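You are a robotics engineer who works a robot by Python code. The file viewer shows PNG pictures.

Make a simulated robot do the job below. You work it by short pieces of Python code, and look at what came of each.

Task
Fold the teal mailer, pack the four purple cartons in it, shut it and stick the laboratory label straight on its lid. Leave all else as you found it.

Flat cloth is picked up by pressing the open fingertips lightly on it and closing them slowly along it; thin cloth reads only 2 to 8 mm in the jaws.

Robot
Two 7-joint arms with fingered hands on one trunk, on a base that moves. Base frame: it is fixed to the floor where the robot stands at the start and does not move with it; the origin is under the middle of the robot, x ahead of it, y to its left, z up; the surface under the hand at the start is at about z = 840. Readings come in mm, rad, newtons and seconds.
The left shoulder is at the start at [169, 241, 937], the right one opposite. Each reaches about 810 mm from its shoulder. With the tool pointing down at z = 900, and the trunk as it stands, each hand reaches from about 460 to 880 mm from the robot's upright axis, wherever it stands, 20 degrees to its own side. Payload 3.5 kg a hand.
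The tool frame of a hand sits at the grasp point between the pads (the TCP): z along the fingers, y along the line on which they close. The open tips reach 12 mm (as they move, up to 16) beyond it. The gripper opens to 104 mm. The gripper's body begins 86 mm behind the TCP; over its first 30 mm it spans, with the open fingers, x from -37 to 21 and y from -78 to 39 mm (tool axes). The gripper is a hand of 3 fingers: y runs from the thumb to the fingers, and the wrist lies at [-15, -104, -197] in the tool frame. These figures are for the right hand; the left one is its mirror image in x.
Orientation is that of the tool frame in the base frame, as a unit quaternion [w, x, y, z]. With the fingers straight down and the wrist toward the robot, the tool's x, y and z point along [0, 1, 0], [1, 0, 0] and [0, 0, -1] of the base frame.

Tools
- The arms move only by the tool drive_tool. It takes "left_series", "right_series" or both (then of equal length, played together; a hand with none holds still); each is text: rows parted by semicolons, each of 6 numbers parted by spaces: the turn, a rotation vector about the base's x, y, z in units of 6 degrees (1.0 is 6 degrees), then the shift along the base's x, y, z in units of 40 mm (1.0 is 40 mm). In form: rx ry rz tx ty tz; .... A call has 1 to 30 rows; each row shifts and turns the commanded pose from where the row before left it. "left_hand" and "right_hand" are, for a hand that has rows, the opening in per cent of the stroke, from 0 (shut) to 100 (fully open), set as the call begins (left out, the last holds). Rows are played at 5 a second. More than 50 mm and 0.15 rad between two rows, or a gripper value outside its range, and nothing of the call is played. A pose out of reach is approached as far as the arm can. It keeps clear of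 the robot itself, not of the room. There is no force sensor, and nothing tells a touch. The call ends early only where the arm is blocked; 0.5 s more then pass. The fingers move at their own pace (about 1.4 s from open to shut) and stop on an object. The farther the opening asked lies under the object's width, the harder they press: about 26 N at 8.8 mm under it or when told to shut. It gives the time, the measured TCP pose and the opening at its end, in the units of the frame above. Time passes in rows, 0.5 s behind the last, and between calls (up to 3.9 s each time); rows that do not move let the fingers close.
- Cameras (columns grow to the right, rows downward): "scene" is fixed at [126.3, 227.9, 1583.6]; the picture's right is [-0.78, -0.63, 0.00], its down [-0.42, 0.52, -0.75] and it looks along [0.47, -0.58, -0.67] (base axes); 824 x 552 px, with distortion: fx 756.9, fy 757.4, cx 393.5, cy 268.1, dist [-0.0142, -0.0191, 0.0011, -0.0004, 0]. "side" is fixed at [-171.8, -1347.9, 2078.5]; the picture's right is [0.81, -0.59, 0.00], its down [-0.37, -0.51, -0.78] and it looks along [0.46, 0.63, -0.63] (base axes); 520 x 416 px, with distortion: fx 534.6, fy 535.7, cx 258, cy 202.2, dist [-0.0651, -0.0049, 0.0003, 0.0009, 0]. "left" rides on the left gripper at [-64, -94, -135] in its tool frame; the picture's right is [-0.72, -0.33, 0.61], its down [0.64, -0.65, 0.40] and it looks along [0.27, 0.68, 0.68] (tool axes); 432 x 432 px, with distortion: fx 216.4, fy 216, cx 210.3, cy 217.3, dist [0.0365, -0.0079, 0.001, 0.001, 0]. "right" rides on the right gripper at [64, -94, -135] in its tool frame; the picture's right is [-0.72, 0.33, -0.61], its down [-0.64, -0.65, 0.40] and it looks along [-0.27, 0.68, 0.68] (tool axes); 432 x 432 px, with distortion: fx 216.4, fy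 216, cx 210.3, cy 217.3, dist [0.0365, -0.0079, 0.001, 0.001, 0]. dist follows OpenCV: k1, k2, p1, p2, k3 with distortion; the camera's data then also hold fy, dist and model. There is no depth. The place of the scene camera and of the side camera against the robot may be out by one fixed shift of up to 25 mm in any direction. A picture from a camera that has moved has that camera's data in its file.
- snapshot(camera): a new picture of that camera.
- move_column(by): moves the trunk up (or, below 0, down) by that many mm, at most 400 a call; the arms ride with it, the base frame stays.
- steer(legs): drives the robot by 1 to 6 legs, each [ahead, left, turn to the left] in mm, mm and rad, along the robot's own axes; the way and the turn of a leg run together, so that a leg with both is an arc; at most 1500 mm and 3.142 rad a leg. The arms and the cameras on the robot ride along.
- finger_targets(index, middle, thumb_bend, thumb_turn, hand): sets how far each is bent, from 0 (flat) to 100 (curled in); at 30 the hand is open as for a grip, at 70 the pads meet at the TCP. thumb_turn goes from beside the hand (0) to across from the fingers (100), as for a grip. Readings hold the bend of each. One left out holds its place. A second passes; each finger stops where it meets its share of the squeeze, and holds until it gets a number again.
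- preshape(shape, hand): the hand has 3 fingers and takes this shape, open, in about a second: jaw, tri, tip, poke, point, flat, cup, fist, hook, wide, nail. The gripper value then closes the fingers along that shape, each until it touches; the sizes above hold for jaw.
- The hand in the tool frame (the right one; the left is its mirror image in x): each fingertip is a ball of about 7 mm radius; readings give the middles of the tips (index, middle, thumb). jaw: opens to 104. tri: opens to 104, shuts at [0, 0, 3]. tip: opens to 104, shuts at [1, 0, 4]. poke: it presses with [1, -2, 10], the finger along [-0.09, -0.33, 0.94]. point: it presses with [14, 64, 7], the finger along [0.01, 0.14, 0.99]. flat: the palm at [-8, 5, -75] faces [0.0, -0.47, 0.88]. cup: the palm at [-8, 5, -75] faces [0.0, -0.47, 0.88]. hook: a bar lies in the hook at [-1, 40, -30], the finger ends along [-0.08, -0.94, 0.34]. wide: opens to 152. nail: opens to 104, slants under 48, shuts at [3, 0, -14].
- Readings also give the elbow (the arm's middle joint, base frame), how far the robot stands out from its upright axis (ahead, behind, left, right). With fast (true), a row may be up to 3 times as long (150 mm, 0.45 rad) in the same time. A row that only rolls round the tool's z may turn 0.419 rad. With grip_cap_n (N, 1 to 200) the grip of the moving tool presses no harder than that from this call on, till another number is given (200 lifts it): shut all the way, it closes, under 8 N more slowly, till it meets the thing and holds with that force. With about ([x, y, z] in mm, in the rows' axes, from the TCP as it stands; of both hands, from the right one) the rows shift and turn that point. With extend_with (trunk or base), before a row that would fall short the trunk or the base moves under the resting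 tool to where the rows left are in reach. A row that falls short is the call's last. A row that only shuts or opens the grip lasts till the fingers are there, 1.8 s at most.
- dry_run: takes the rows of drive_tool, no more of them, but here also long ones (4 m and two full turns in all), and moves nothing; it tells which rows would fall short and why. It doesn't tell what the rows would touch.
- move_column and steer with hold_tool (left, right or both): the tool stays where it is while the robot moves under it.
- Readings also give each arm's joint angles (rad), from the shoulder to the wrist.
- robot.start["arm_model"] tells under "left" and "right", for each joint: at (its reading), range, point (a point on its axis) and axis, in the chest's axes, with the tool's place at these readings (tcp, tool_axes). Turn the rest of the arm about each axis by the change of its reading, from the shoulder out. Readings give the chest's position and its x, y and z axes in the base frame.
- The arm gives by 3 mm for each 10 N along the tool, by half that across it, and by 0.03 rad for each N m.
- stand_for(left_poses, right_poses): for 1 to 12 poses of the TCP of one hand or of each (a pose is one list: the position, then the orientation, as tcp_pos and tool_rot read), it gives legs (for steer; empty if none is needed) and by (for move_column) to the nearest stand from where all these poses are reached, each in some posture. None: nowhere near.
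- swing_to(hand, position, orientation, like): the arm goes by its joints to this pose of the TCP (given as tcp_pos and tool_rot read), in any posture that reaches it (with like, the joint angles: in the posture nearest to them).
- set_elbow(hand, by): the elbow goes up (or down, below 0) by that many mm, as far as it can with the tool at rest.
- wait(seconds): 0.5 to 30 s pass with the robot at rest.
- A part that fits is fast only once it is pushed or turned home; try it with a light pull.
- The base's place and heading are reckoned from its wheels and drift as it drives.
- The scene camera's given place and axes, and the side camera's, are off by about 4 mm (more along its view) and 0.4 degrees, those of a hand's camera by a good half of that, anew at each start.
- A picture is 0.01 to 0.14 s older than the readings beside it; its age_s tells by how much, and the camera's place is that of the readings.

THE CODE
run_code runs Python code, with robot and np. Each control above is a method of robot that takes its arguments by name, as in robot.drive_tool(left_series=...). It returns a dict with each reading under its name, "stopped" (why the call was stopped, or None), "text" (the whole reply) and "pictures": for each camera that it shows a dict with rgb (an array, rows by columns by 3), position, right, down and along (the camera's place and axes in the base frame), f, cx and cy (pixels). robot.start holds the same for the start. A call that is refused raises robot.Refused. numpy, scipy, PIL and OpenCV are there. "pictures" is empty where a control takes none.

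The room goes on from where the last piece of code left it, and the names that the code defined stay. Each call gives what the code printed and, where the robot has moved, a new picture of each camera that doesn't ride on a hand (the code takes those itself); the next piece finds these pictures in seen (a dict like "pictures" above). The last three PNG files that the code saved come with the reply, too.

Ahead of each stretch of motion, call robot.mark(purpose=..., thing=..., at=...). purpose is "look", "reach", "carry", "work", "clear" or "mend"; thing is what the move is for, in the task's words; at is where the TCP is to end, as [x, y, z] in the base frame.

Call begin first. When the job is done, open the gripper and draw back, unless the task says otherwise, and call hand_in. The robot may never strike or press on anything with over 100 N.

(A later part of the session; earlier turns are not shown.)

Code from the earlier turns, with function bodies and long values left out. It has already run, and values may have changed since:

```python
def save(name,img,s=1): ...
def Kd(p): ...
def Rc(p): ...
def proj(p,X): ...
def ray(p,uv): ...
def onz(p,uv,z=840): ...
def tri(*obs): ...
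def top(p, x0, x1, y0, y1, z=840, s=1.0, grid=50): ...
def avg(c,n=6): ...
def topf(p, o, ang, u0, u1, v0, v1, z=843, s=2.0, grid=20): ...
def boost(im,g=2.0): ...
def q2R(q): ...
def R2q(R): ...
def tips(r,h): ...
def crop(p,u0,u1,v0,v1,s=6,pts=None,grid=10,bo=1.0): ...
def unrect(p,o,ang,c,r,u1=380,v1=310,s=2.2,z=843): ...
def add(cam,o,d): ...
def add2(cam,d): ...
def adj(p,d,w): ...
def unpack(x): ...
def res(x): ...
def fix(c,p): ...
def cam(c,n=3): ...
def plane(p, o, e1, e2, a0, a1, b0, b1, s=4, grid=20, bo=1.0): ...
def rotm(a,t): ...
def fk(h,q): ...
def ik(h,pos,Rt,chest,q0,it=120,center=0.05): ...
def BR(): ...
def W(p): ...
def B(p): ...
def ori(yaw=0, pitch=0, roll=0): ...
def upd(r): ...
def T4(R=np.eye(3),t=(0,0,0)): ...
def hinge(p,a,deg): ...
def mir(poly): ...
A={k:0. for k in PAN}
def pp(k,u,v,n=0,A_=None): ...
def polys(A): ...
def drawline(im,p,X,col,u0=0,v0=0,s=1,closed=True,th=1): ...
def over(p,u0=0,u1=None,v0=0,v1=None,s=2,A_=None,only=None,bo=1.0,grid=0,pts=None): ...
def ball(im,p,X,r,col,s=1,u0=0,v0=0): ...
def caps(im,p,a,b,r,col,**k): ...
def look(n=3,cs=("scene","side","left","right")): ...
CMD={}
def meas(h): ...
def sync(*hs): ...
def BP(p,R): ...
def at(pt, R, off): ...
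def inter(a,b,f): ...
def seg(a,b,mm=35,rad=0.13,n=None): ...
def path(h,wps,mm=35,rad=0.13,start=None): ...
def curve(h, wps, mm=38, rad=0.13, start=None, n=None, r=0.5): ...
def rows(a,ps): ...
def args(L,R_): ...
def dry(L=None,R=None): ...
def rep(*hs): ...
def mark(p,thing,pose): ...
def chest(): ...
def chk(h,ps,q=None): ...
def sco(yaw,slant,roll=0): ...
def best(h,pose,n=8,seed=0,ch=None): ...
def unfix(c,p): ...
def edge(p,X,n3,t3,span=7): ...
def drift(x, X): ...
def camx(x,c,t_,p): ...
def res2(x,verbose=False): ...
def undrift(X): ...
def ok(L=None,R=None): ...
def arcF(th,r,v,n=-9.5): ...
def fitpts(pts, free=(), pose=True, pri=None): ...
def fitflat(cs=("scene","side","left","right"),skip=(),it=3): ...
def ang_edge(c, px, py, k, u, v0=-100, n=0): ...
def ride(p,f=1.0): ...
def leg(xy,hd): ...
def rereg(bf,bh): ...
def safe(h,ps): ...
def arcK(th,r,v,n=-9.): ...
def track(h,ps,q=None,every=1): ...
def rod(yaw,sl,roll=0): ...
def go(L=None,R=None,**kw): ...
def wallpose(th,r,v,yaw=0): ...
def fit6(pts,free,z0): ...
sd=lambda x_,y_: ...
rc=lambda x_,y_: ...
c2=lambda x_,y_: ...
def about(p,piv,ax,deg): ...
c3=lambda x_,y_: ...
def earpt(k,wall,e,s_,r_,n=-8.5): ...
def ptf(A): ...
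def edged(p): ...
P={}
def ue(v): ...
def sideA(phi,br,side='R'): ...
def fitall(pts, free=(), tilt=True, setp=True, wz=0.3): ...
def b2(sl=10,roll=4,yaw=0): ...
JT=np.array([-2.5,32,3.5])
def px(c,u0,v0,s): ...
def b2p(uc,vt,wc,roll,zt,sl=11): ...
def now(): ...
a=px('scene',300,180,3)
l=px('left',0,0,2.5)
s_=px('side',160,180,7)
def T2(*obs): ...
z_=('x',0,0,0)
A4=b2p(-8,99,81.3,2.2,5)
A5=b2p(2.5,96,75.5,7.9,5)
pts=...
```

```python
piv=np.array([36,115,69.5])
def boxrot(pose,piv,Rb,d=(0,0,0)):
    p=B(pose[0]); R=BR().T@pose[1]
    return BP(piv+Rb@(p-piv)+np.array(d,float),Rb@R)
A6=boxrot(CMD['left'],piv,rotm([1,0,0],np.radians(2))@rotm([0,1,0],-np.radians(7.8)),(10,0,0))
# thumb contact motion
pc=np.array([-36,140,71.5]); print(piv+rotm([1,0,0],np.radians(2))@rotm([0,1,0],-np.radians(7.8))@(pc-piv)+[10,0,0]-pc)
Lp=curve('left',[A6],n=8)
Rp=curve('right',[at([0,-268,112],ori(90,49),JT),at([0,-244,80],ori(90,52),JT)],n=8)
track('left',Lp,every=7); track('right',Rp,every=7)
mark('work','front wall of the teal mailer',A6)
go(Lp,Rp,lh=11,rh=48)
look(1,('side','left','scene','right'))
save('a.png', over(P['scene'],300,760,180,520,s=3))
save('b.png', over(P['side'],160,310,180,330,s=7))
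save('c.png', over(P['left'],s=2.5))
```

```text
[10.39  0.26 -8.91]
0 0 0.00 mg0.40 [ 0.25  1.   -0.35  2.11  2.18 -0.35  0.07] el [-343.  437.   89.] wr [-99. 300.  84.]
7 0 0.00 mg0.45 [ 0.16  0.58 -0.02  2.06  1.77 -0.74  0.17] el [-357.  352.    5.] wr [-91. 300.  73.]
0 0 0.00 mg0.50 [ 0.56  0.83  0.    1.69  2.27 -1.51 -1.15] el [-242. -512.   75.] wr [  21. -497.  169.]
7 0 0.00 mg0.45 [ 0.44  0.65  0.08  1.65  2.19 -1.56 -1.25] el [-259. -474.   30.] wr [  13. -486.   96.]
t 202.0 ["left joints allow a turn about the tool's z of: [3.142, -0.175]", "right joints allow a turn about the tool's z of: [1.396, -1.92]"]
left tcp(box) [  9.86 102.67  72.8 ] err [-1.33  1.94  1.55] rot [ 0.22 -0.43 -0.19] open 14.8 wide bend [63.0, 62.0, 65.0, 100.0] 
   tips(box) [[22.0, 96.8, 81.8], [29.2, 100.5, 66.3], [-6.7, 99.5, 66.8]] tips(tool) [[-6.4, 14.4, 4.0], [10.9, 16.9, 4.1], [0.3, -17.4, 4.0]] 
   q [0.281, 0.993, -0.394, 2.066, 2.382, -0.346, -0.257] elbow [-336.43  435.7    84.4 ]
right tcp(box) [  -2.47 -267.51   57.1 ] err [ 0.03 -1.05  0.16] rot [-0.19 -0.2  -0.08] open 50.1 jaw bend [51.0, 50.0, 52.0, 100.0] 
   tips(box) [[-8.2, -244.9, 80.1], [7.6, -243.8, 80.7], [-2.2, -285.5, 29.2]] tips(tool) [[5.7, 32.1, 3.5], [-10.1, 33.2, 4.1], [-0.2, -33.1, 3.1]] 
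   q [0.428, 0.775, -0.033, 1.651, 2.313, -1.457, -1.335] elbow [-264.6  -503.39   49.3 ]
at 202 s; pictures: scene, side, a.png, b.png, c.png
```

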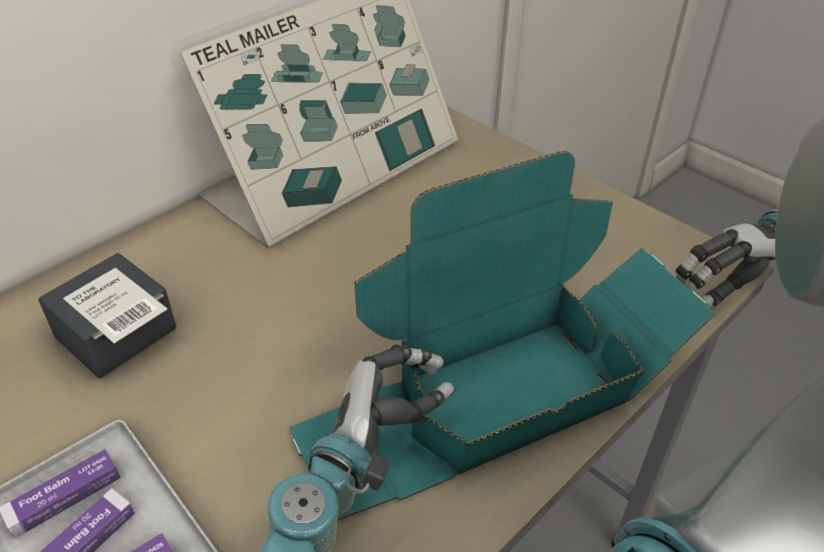

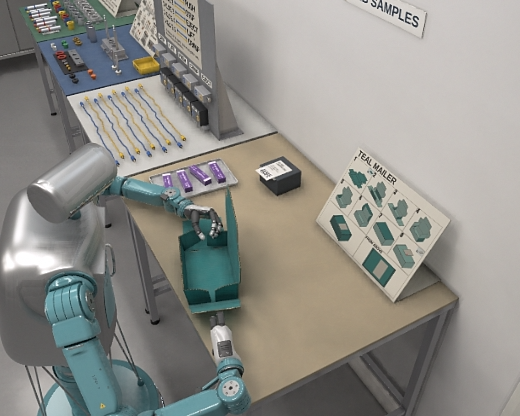

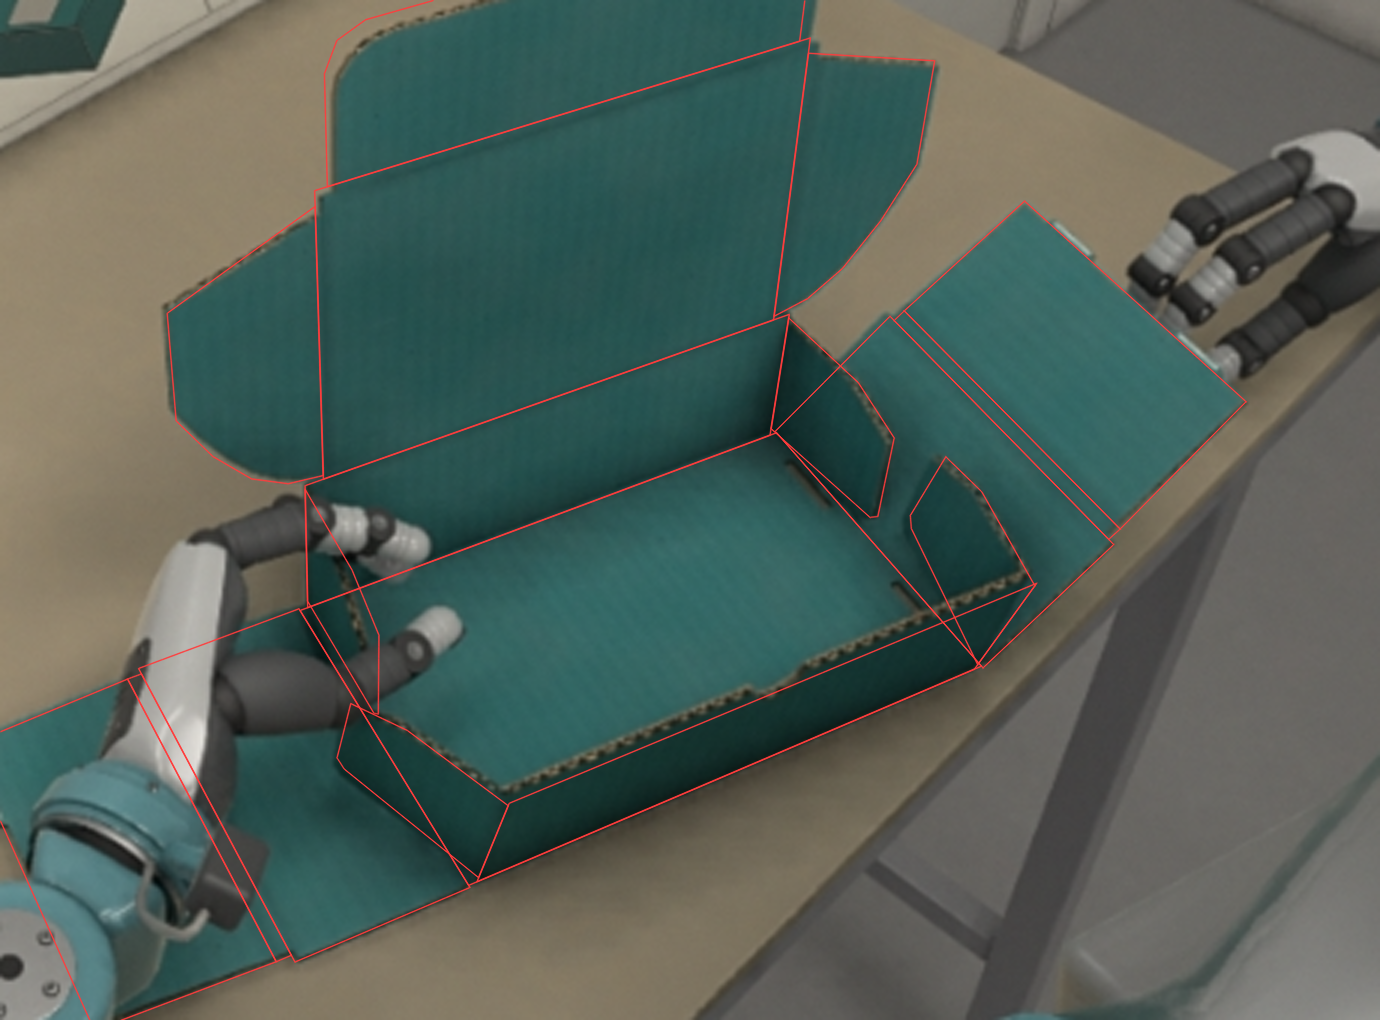

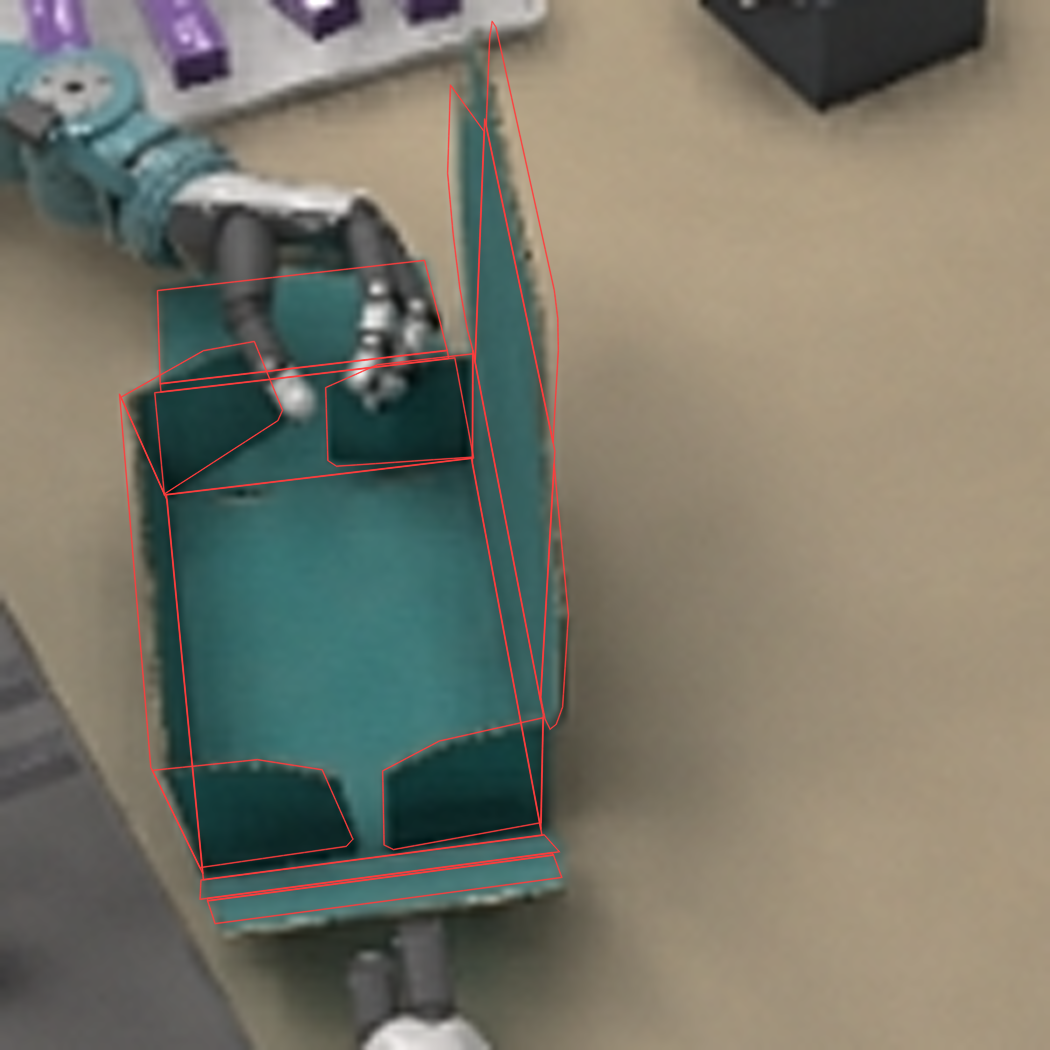

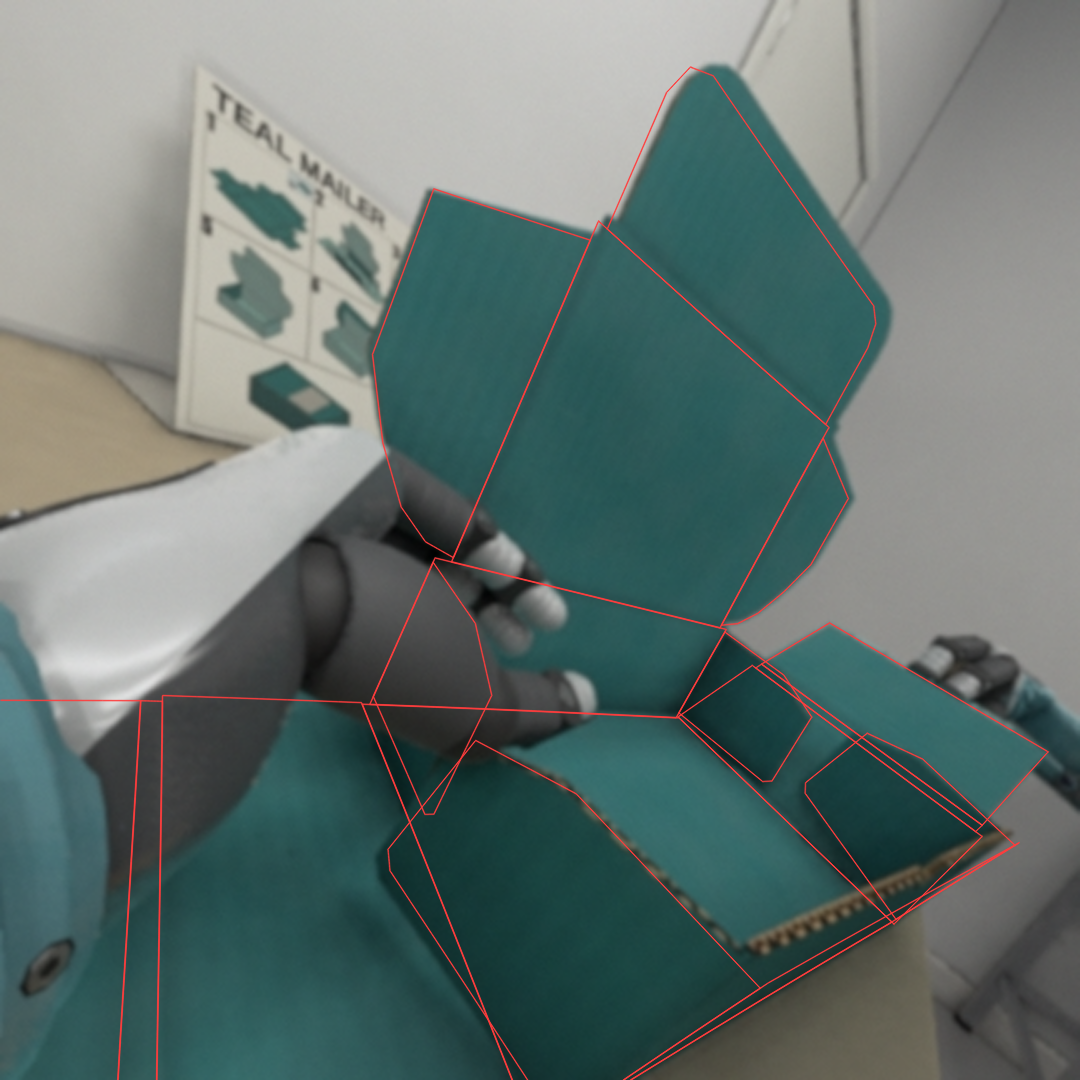

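```python
pts=[a('F',-143,114,0,506,791),a('F',-143,-114,0,1033,573),l('F',-143,114,0,747,949),l('F',-143,-114,0,1010,832),s_('F',-143,114,0,133,396),a('K',143,-114,0,792,313),a('IR',67,-264,1.5,1021,201),a('IR',-67,-264,0,1246,401),a('OL',-73,189,1.5,297,961),l('IR',67,-264,1.5,828,624),l('IR',-67,-264,1.5,1047,753),a('KR',126,-182,0,891,438),a('FR',-126,-182,0,937,461)]
z=fitall(pts,free=('F','K','OR','KR','FR'),tilt=False,setp=True)
JT=np.array([-2.3,32.6,3.8]); JH=np.array([-0.2,-33.1,3.1])
from scipy.optimize import brentq
def rollpose(ph,br,d,p,side='R',n=-9.0,u=0,JT_=None):
    JT_=JT if JT_ is None else JT_
    sg=-1 if side=='R' else 1
    pt=pp('I'+side,u,sg*(195+d),n,sideA(ph,br,side)); R=ori(-90*sg,p)
    return at(pt,R,JT_),pt,pt+R@(JH-JT_)
tab=[(43.4,0,55,52),(50,1,53,51),(58,4,51,50),(67,9,48,47),(76,14,46,44),(85,19,44,42),(91,26,43,40),(92,40,42,37),(92,55,42,33),(92,68,42,30),(91,80,43,26),(91,92,45,21),(91,104,47,15),(91,115,50,10),(91,126,54,5)]
Rr=[]
for t_ in tab:
    po,pt,th=rollpose(*t_); Rr.append(po); print(t_,pt.round(1),th.round(1))
```

```text
d [-0.  -0.6 -0. ] yaw/pitch/roll [-0.  0.  0.] {'F': 81.4, 'K': 87.5, 'OR': 42.8, 'KR': 86.0, 'FR': 81.1}
res [('scIR', [1.5, -0.2]), ('scFR', [-0.3, -1.8])]
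{'O': array([ 373.11, -324.07,  840.  ]), 'ang': np.float64(-0.45875662719325866)}
(43.4, 0, 55, 52) [   0. -220.   86.] [  -2.1 -261.    34.7]
(50, 1, 53, 51) [   0.  -207.6   96.4] [  -2.1 -249.5   45.8]
(58, 4, 51, 50) [   0.  -190.3  108.1] [  -2.1 -233.    58.3]
(67, 9, 48, 47) [   0.  -167.7  117.4] [  -2.1 -213.    69.8]
(76, 14, 46, 44) [   0.  -144.5  122.8] [  -2.1 -192.3   77.7]
(85, 19, 44, 42) [   0.  -121.3  123.6] [  -2.1 -170.6   80.1]
(91, 26, 43, 40) [   0.  -103.3  121.2] [  -2.1 -154.1   79.5]
(92, 40, 42, 37) [  0.  -91.3 115.8] [  -2.1 -144.2   76.8]
(92, 55, 42, 33) [  0.  -81.7 108.6] [  -2.1 -137.2   73.4]
(92, 68, 42, 30) [  0.  -75.1 100.6] [  -2.1 -132.3   68.4]
(91, 80, 43, 26) [  0.  -71.3  93.1] [  -2.1 -130.6   65. ]
(91, 92, 45, 21) [  0.  -66.5  83.7] [  -2.1 -128.    60.8]
(91, 104, 47, 15) [  0.  -63.7  73.1] [  -2.1 -127.4   56.8]
(91, 115, 50, 10) [  0.  -62.3  62.3] [  -2.1 -127.1   51.6]
(91, 126, 54, 5) [  0.  -62.3  50.3] [  -2.1 -127.8   45.3]
at 202 s; pictures: none, as the robot has not moved
```

```python
R=[inter(CMD['right'],Rr[0],.5)]+Rr[:13]
mark('work','right side wall of the teal mailer',R[-1])
r=go(None,R)
A.update(OR=90,BR=52,IR=52,FR=90,KR=90)
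look(1,('side','left','scene','right'))
save('a.png', over(P['scene'],480,740,220,460,s=5))
save('b.png', over(P['right'],s=2.5))
save('c.png', over(P['left'],200,432,200,432,s=4.5))
```

```text
t 205.3 ["right joints allow a turn about the tool's z of: [2.793, -2.967]"]
right tcp(box) [ -2.17 -97.92  68.  ] err [ 0.13 -1.71 -0.36] rot [-0.34 -0.11 -0.07] open 50.4 jaw bend [51.0, 51.0, 51.0, 100.0] 
   tips(box) [[-7.8, -66.0, 72.7], [8.8, -65.8, 71.7], [-2.0, -129.2, 56.6]] tips(tool) [[5.7, 32.1, 3.5], [-10.9, 32.0, 4.6], [-0.2, -33.1, 3.1]] 
   q [1.054, 0.632, -0.703, 2.009, 1.56, -1.299, -0.473] elbow [-130.3  -445.72  103.1 ]
at 205 s; pictures: scene, side, a.png, b.png, c.png
```

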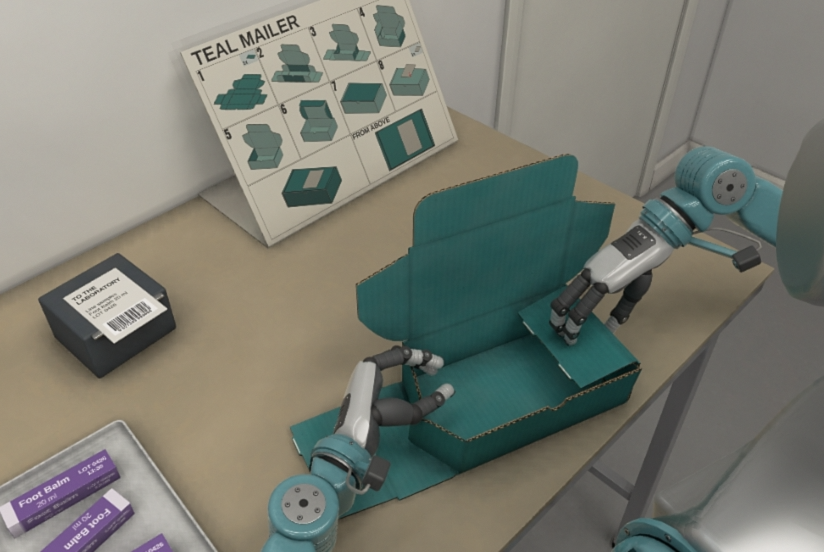

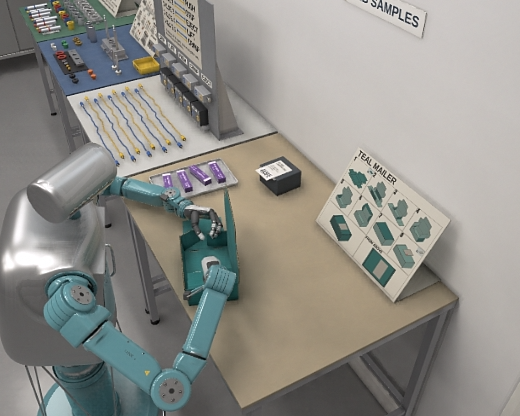

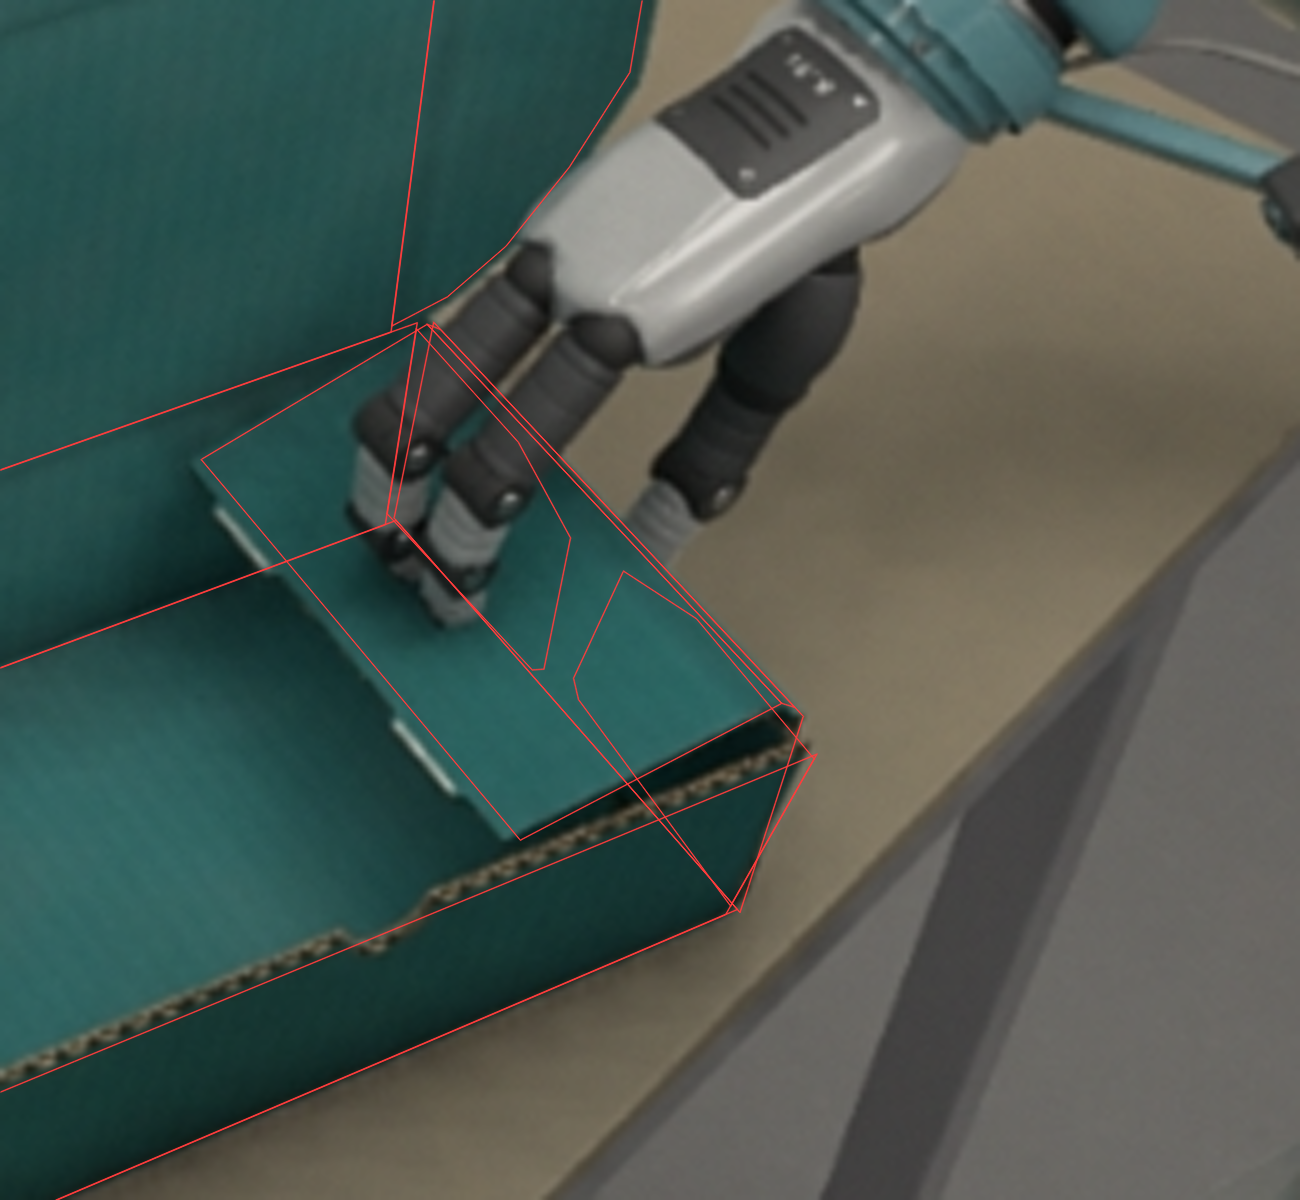

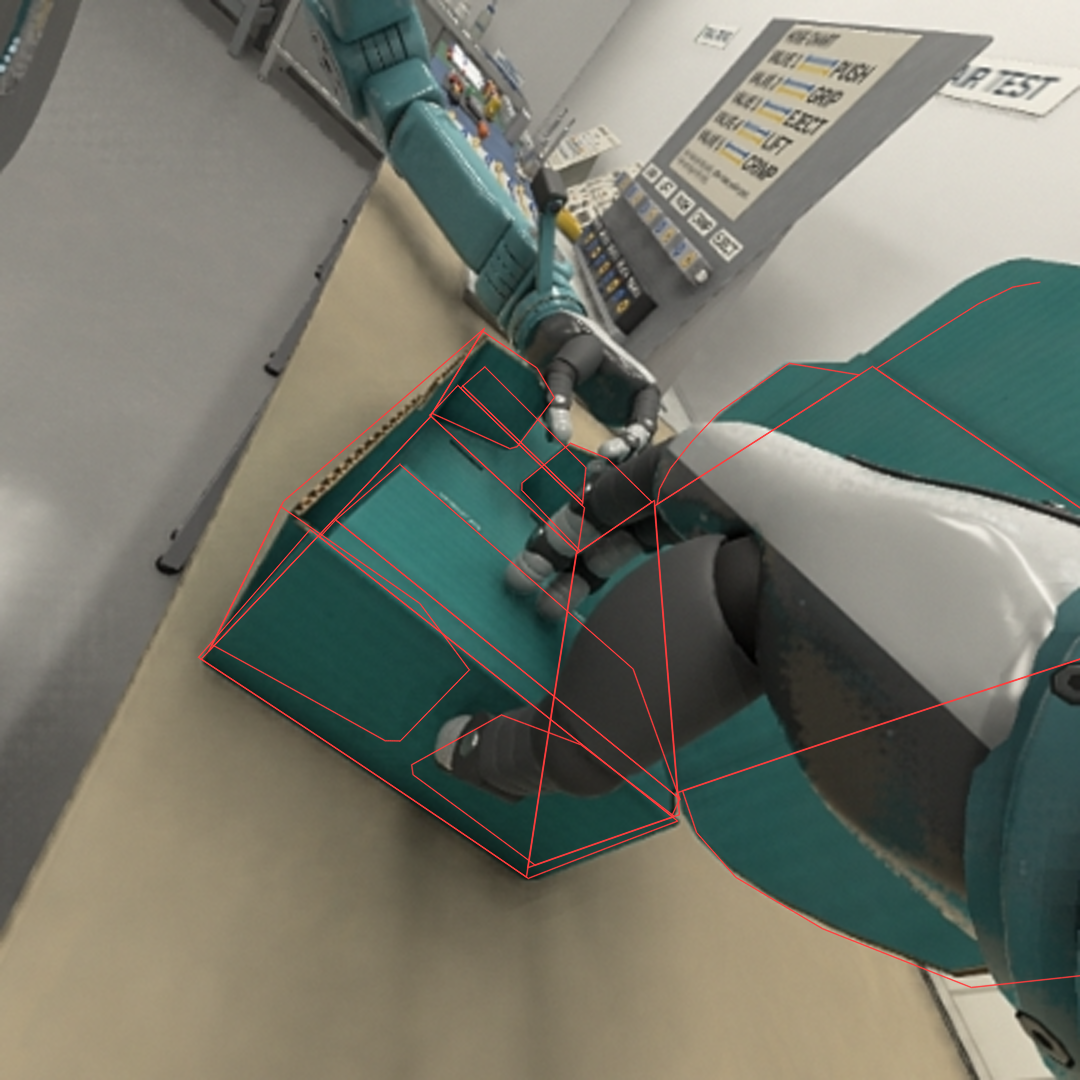

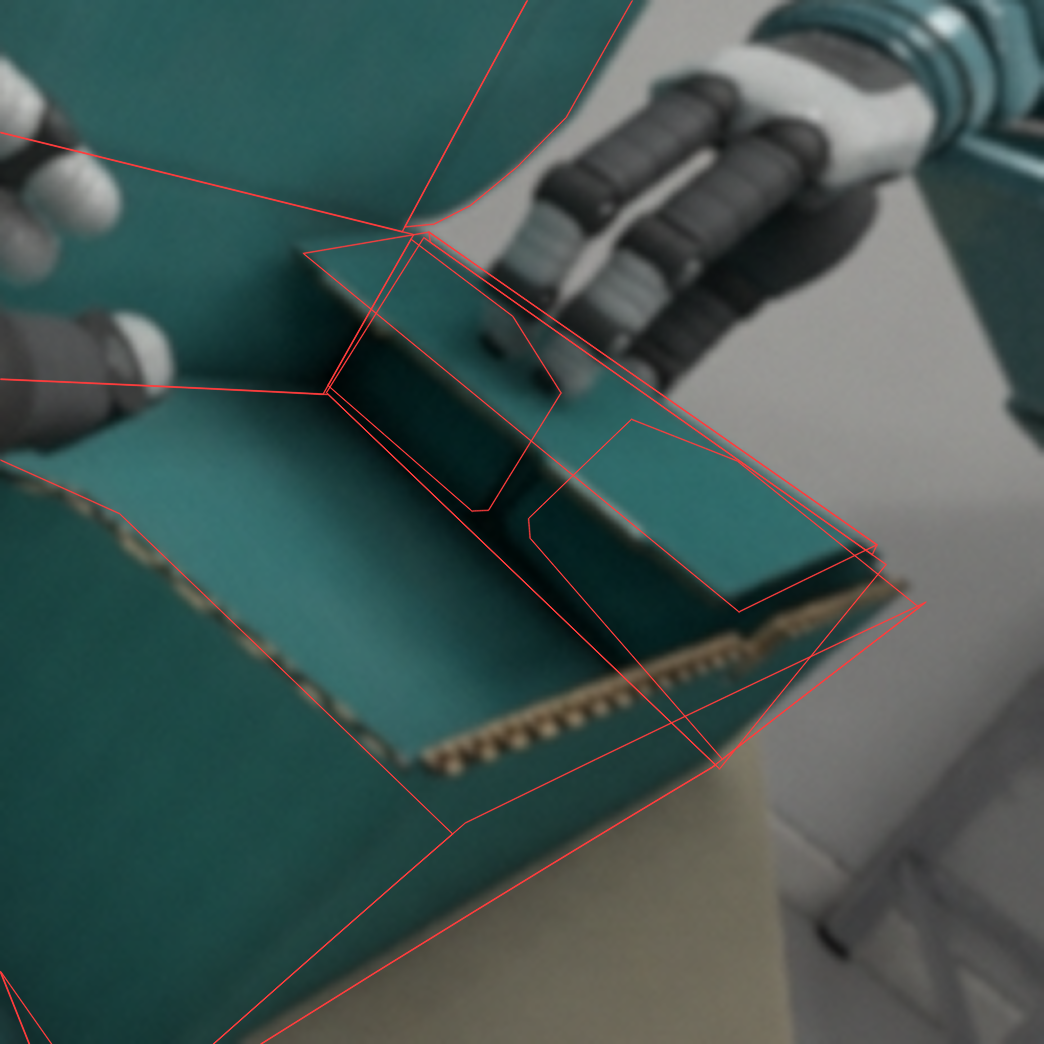

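```python
go(None,Rr[13:15],quiet=True)
Ra=at([0,-104.5,40],ori(90,1),[-2.3,0,3.5])
r=go(None,curve('right',[Ra],n=3),rh=29)
A.update(OR=90,BR=74,IR=74,F=87)
look(1,('side','left','scene','right'))
save('a.png', over(P['scene'],480,740,220,460,s=5))
save('b.png', over(P['right'],s=2.5))
save('c.png', over(P['left'],200,432,200,432,s=4.5))
```

```text
t 207.4 ["right joints allow a turn about the tool's z of: [3.491, -2.967]"]
right tcp(box) [  -2.66 -106.41   43.9 ] err [-0.36 -1.85  0.4 ] rot [-0.28 -0.07 -0.07] open 38.7 jaw bend [55.0, 54.0, 57.0, 100.0] 
   tips(box) [[-8.8, -79.1, 40.2], [8.4, -78.7, 40.2], [-2.5, -129.5, 41.8]] tips(tool) [[6.2, 27.3, 4.0], [-11.0, 27.7, 4.1], [-0.2, -23.1, 1.8]] 
   q [1.166, 0.583, -0.841, 1.986, 1.438, -1.447, -0.368] elbow [-114.88 -428.62  120.5 ]
at 208 s; pictures: scene, side, a.png, b.png, c.png
```

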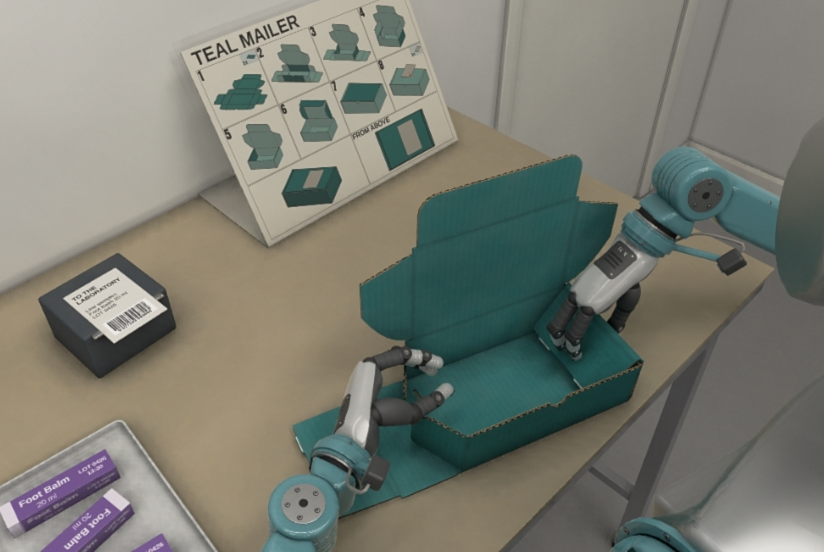

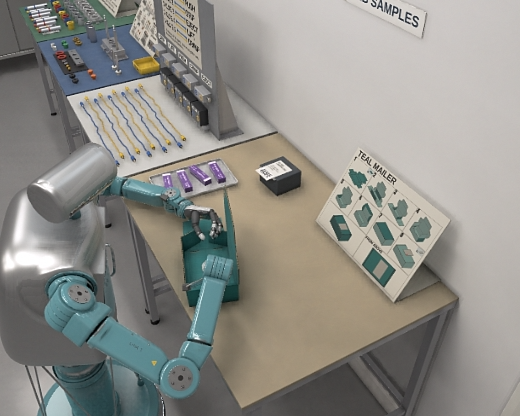

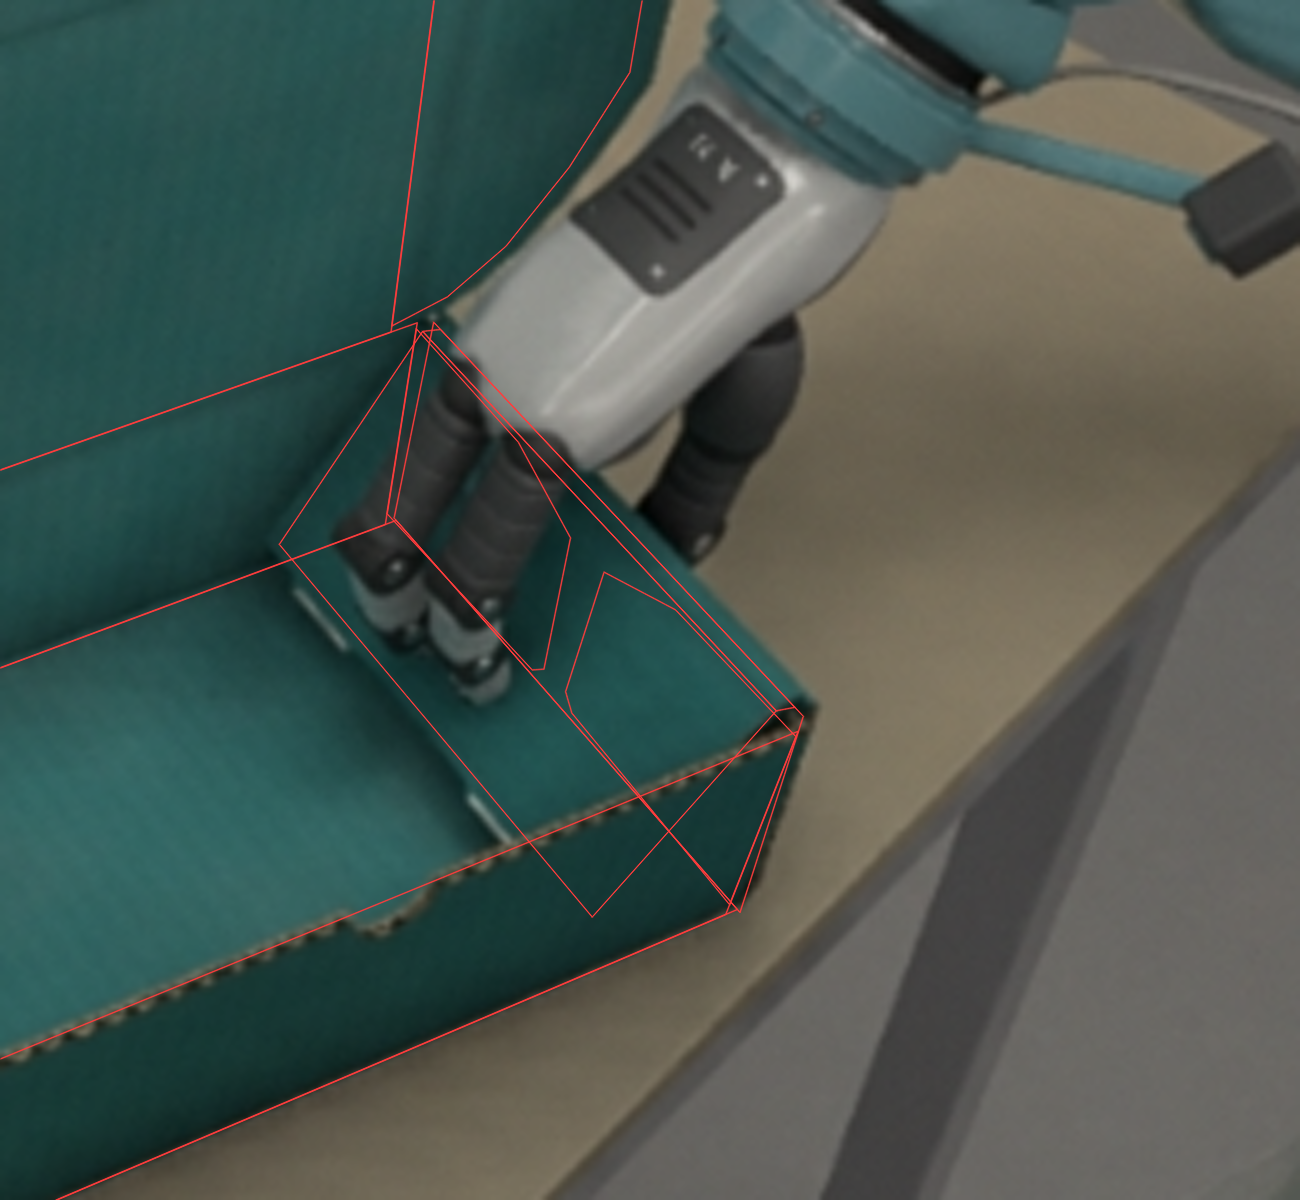

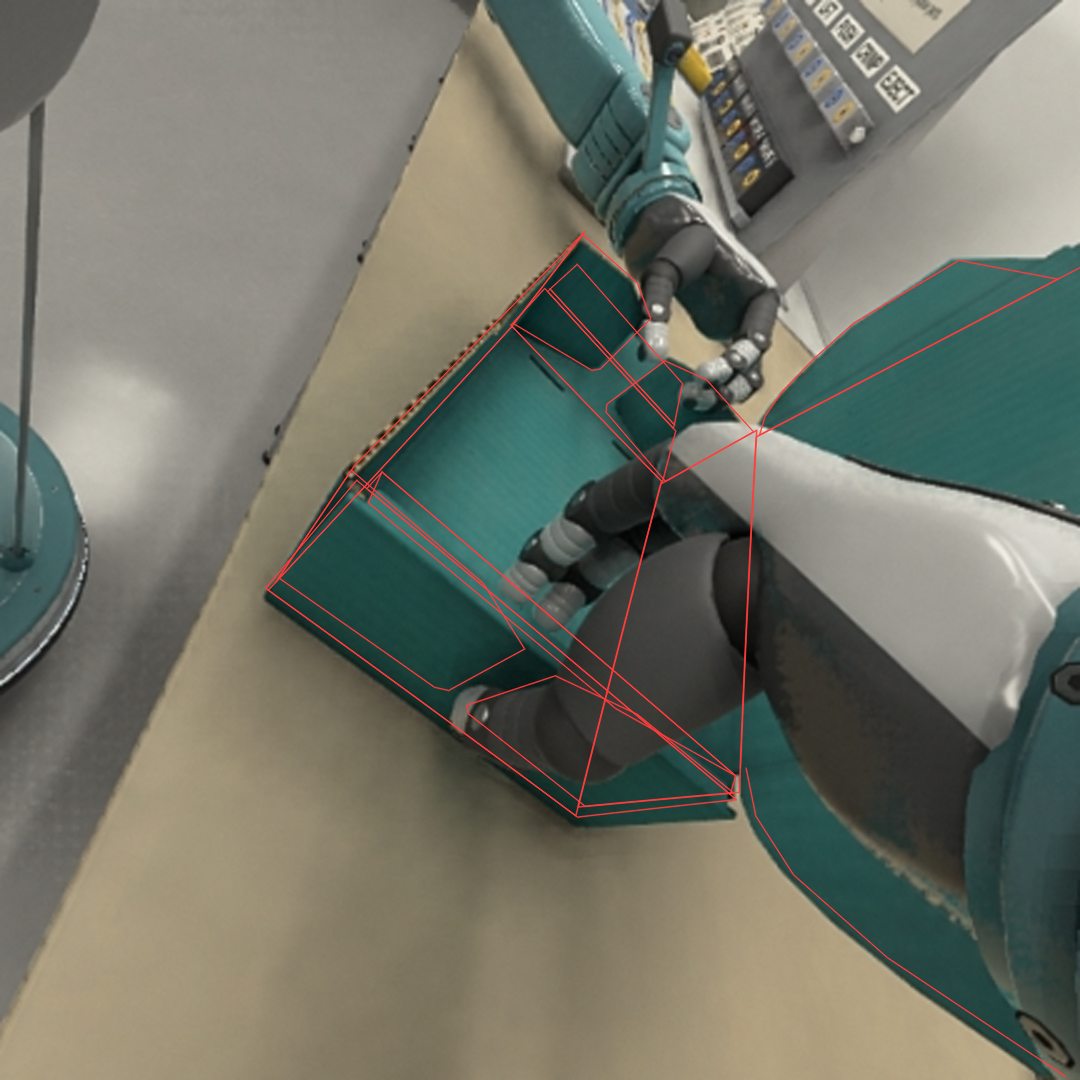

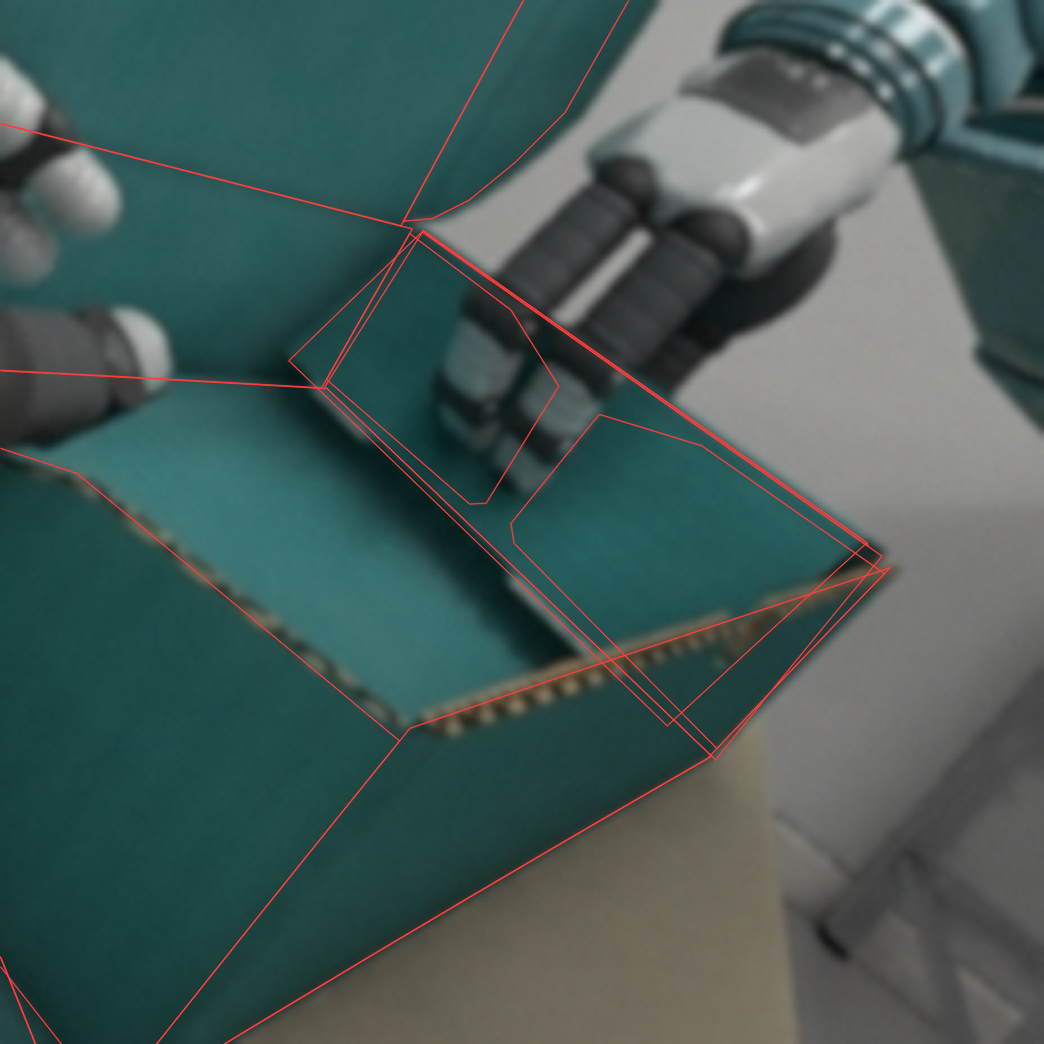

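```python
Rb_=at([0,-115,37],ori(90,0),[-2.3,0,3.5])
R=curve('right',[Rb_],n=4); R+= [R[-1]]*3
r=go(None,R,rh=0)
A.update(OR=90,BR=90,IR=90,F=90,K=90)
look(1,('side','left','scene','right'))
save('a.png', over(P['scene'],480,740,220,460,s=5))
save('b.png', over(P['right'],s=2.5))
save('c.png', crop(P['left'],200,432,200,432,s=4.5,grid=0,bo=1.5))
```

```text
t 209.5 ["right joints allow a turn about the tool's z of: [3.491, -2.967]"]
right tcp(box) [  -3.1 -115.    42.6] err [-0.8  0.   2.1] rot [-0.05  0.22 -0.2 ] open 19.9 jaw bend [62.0, 62.0, 63.0, 100.0] 
   tips(box) [[-9.1, -97.4, 39.0], [7.3, -96.8, 38.4], [-2.9, -128.4, 40.0]] tips(tool) [[6.0, 17.6, 3.6], [-10.4, 18.2, 4.1], [-0.3, -13.4, 2.6]] 
   q [1.162, 0.604, -0.836, 1.99, 1.45, -1.457, -0.377] elbow [-113.69 -433.28  117.4 ]
at 210 s; pictures: scene, side, a.png, b.png, c.png
```

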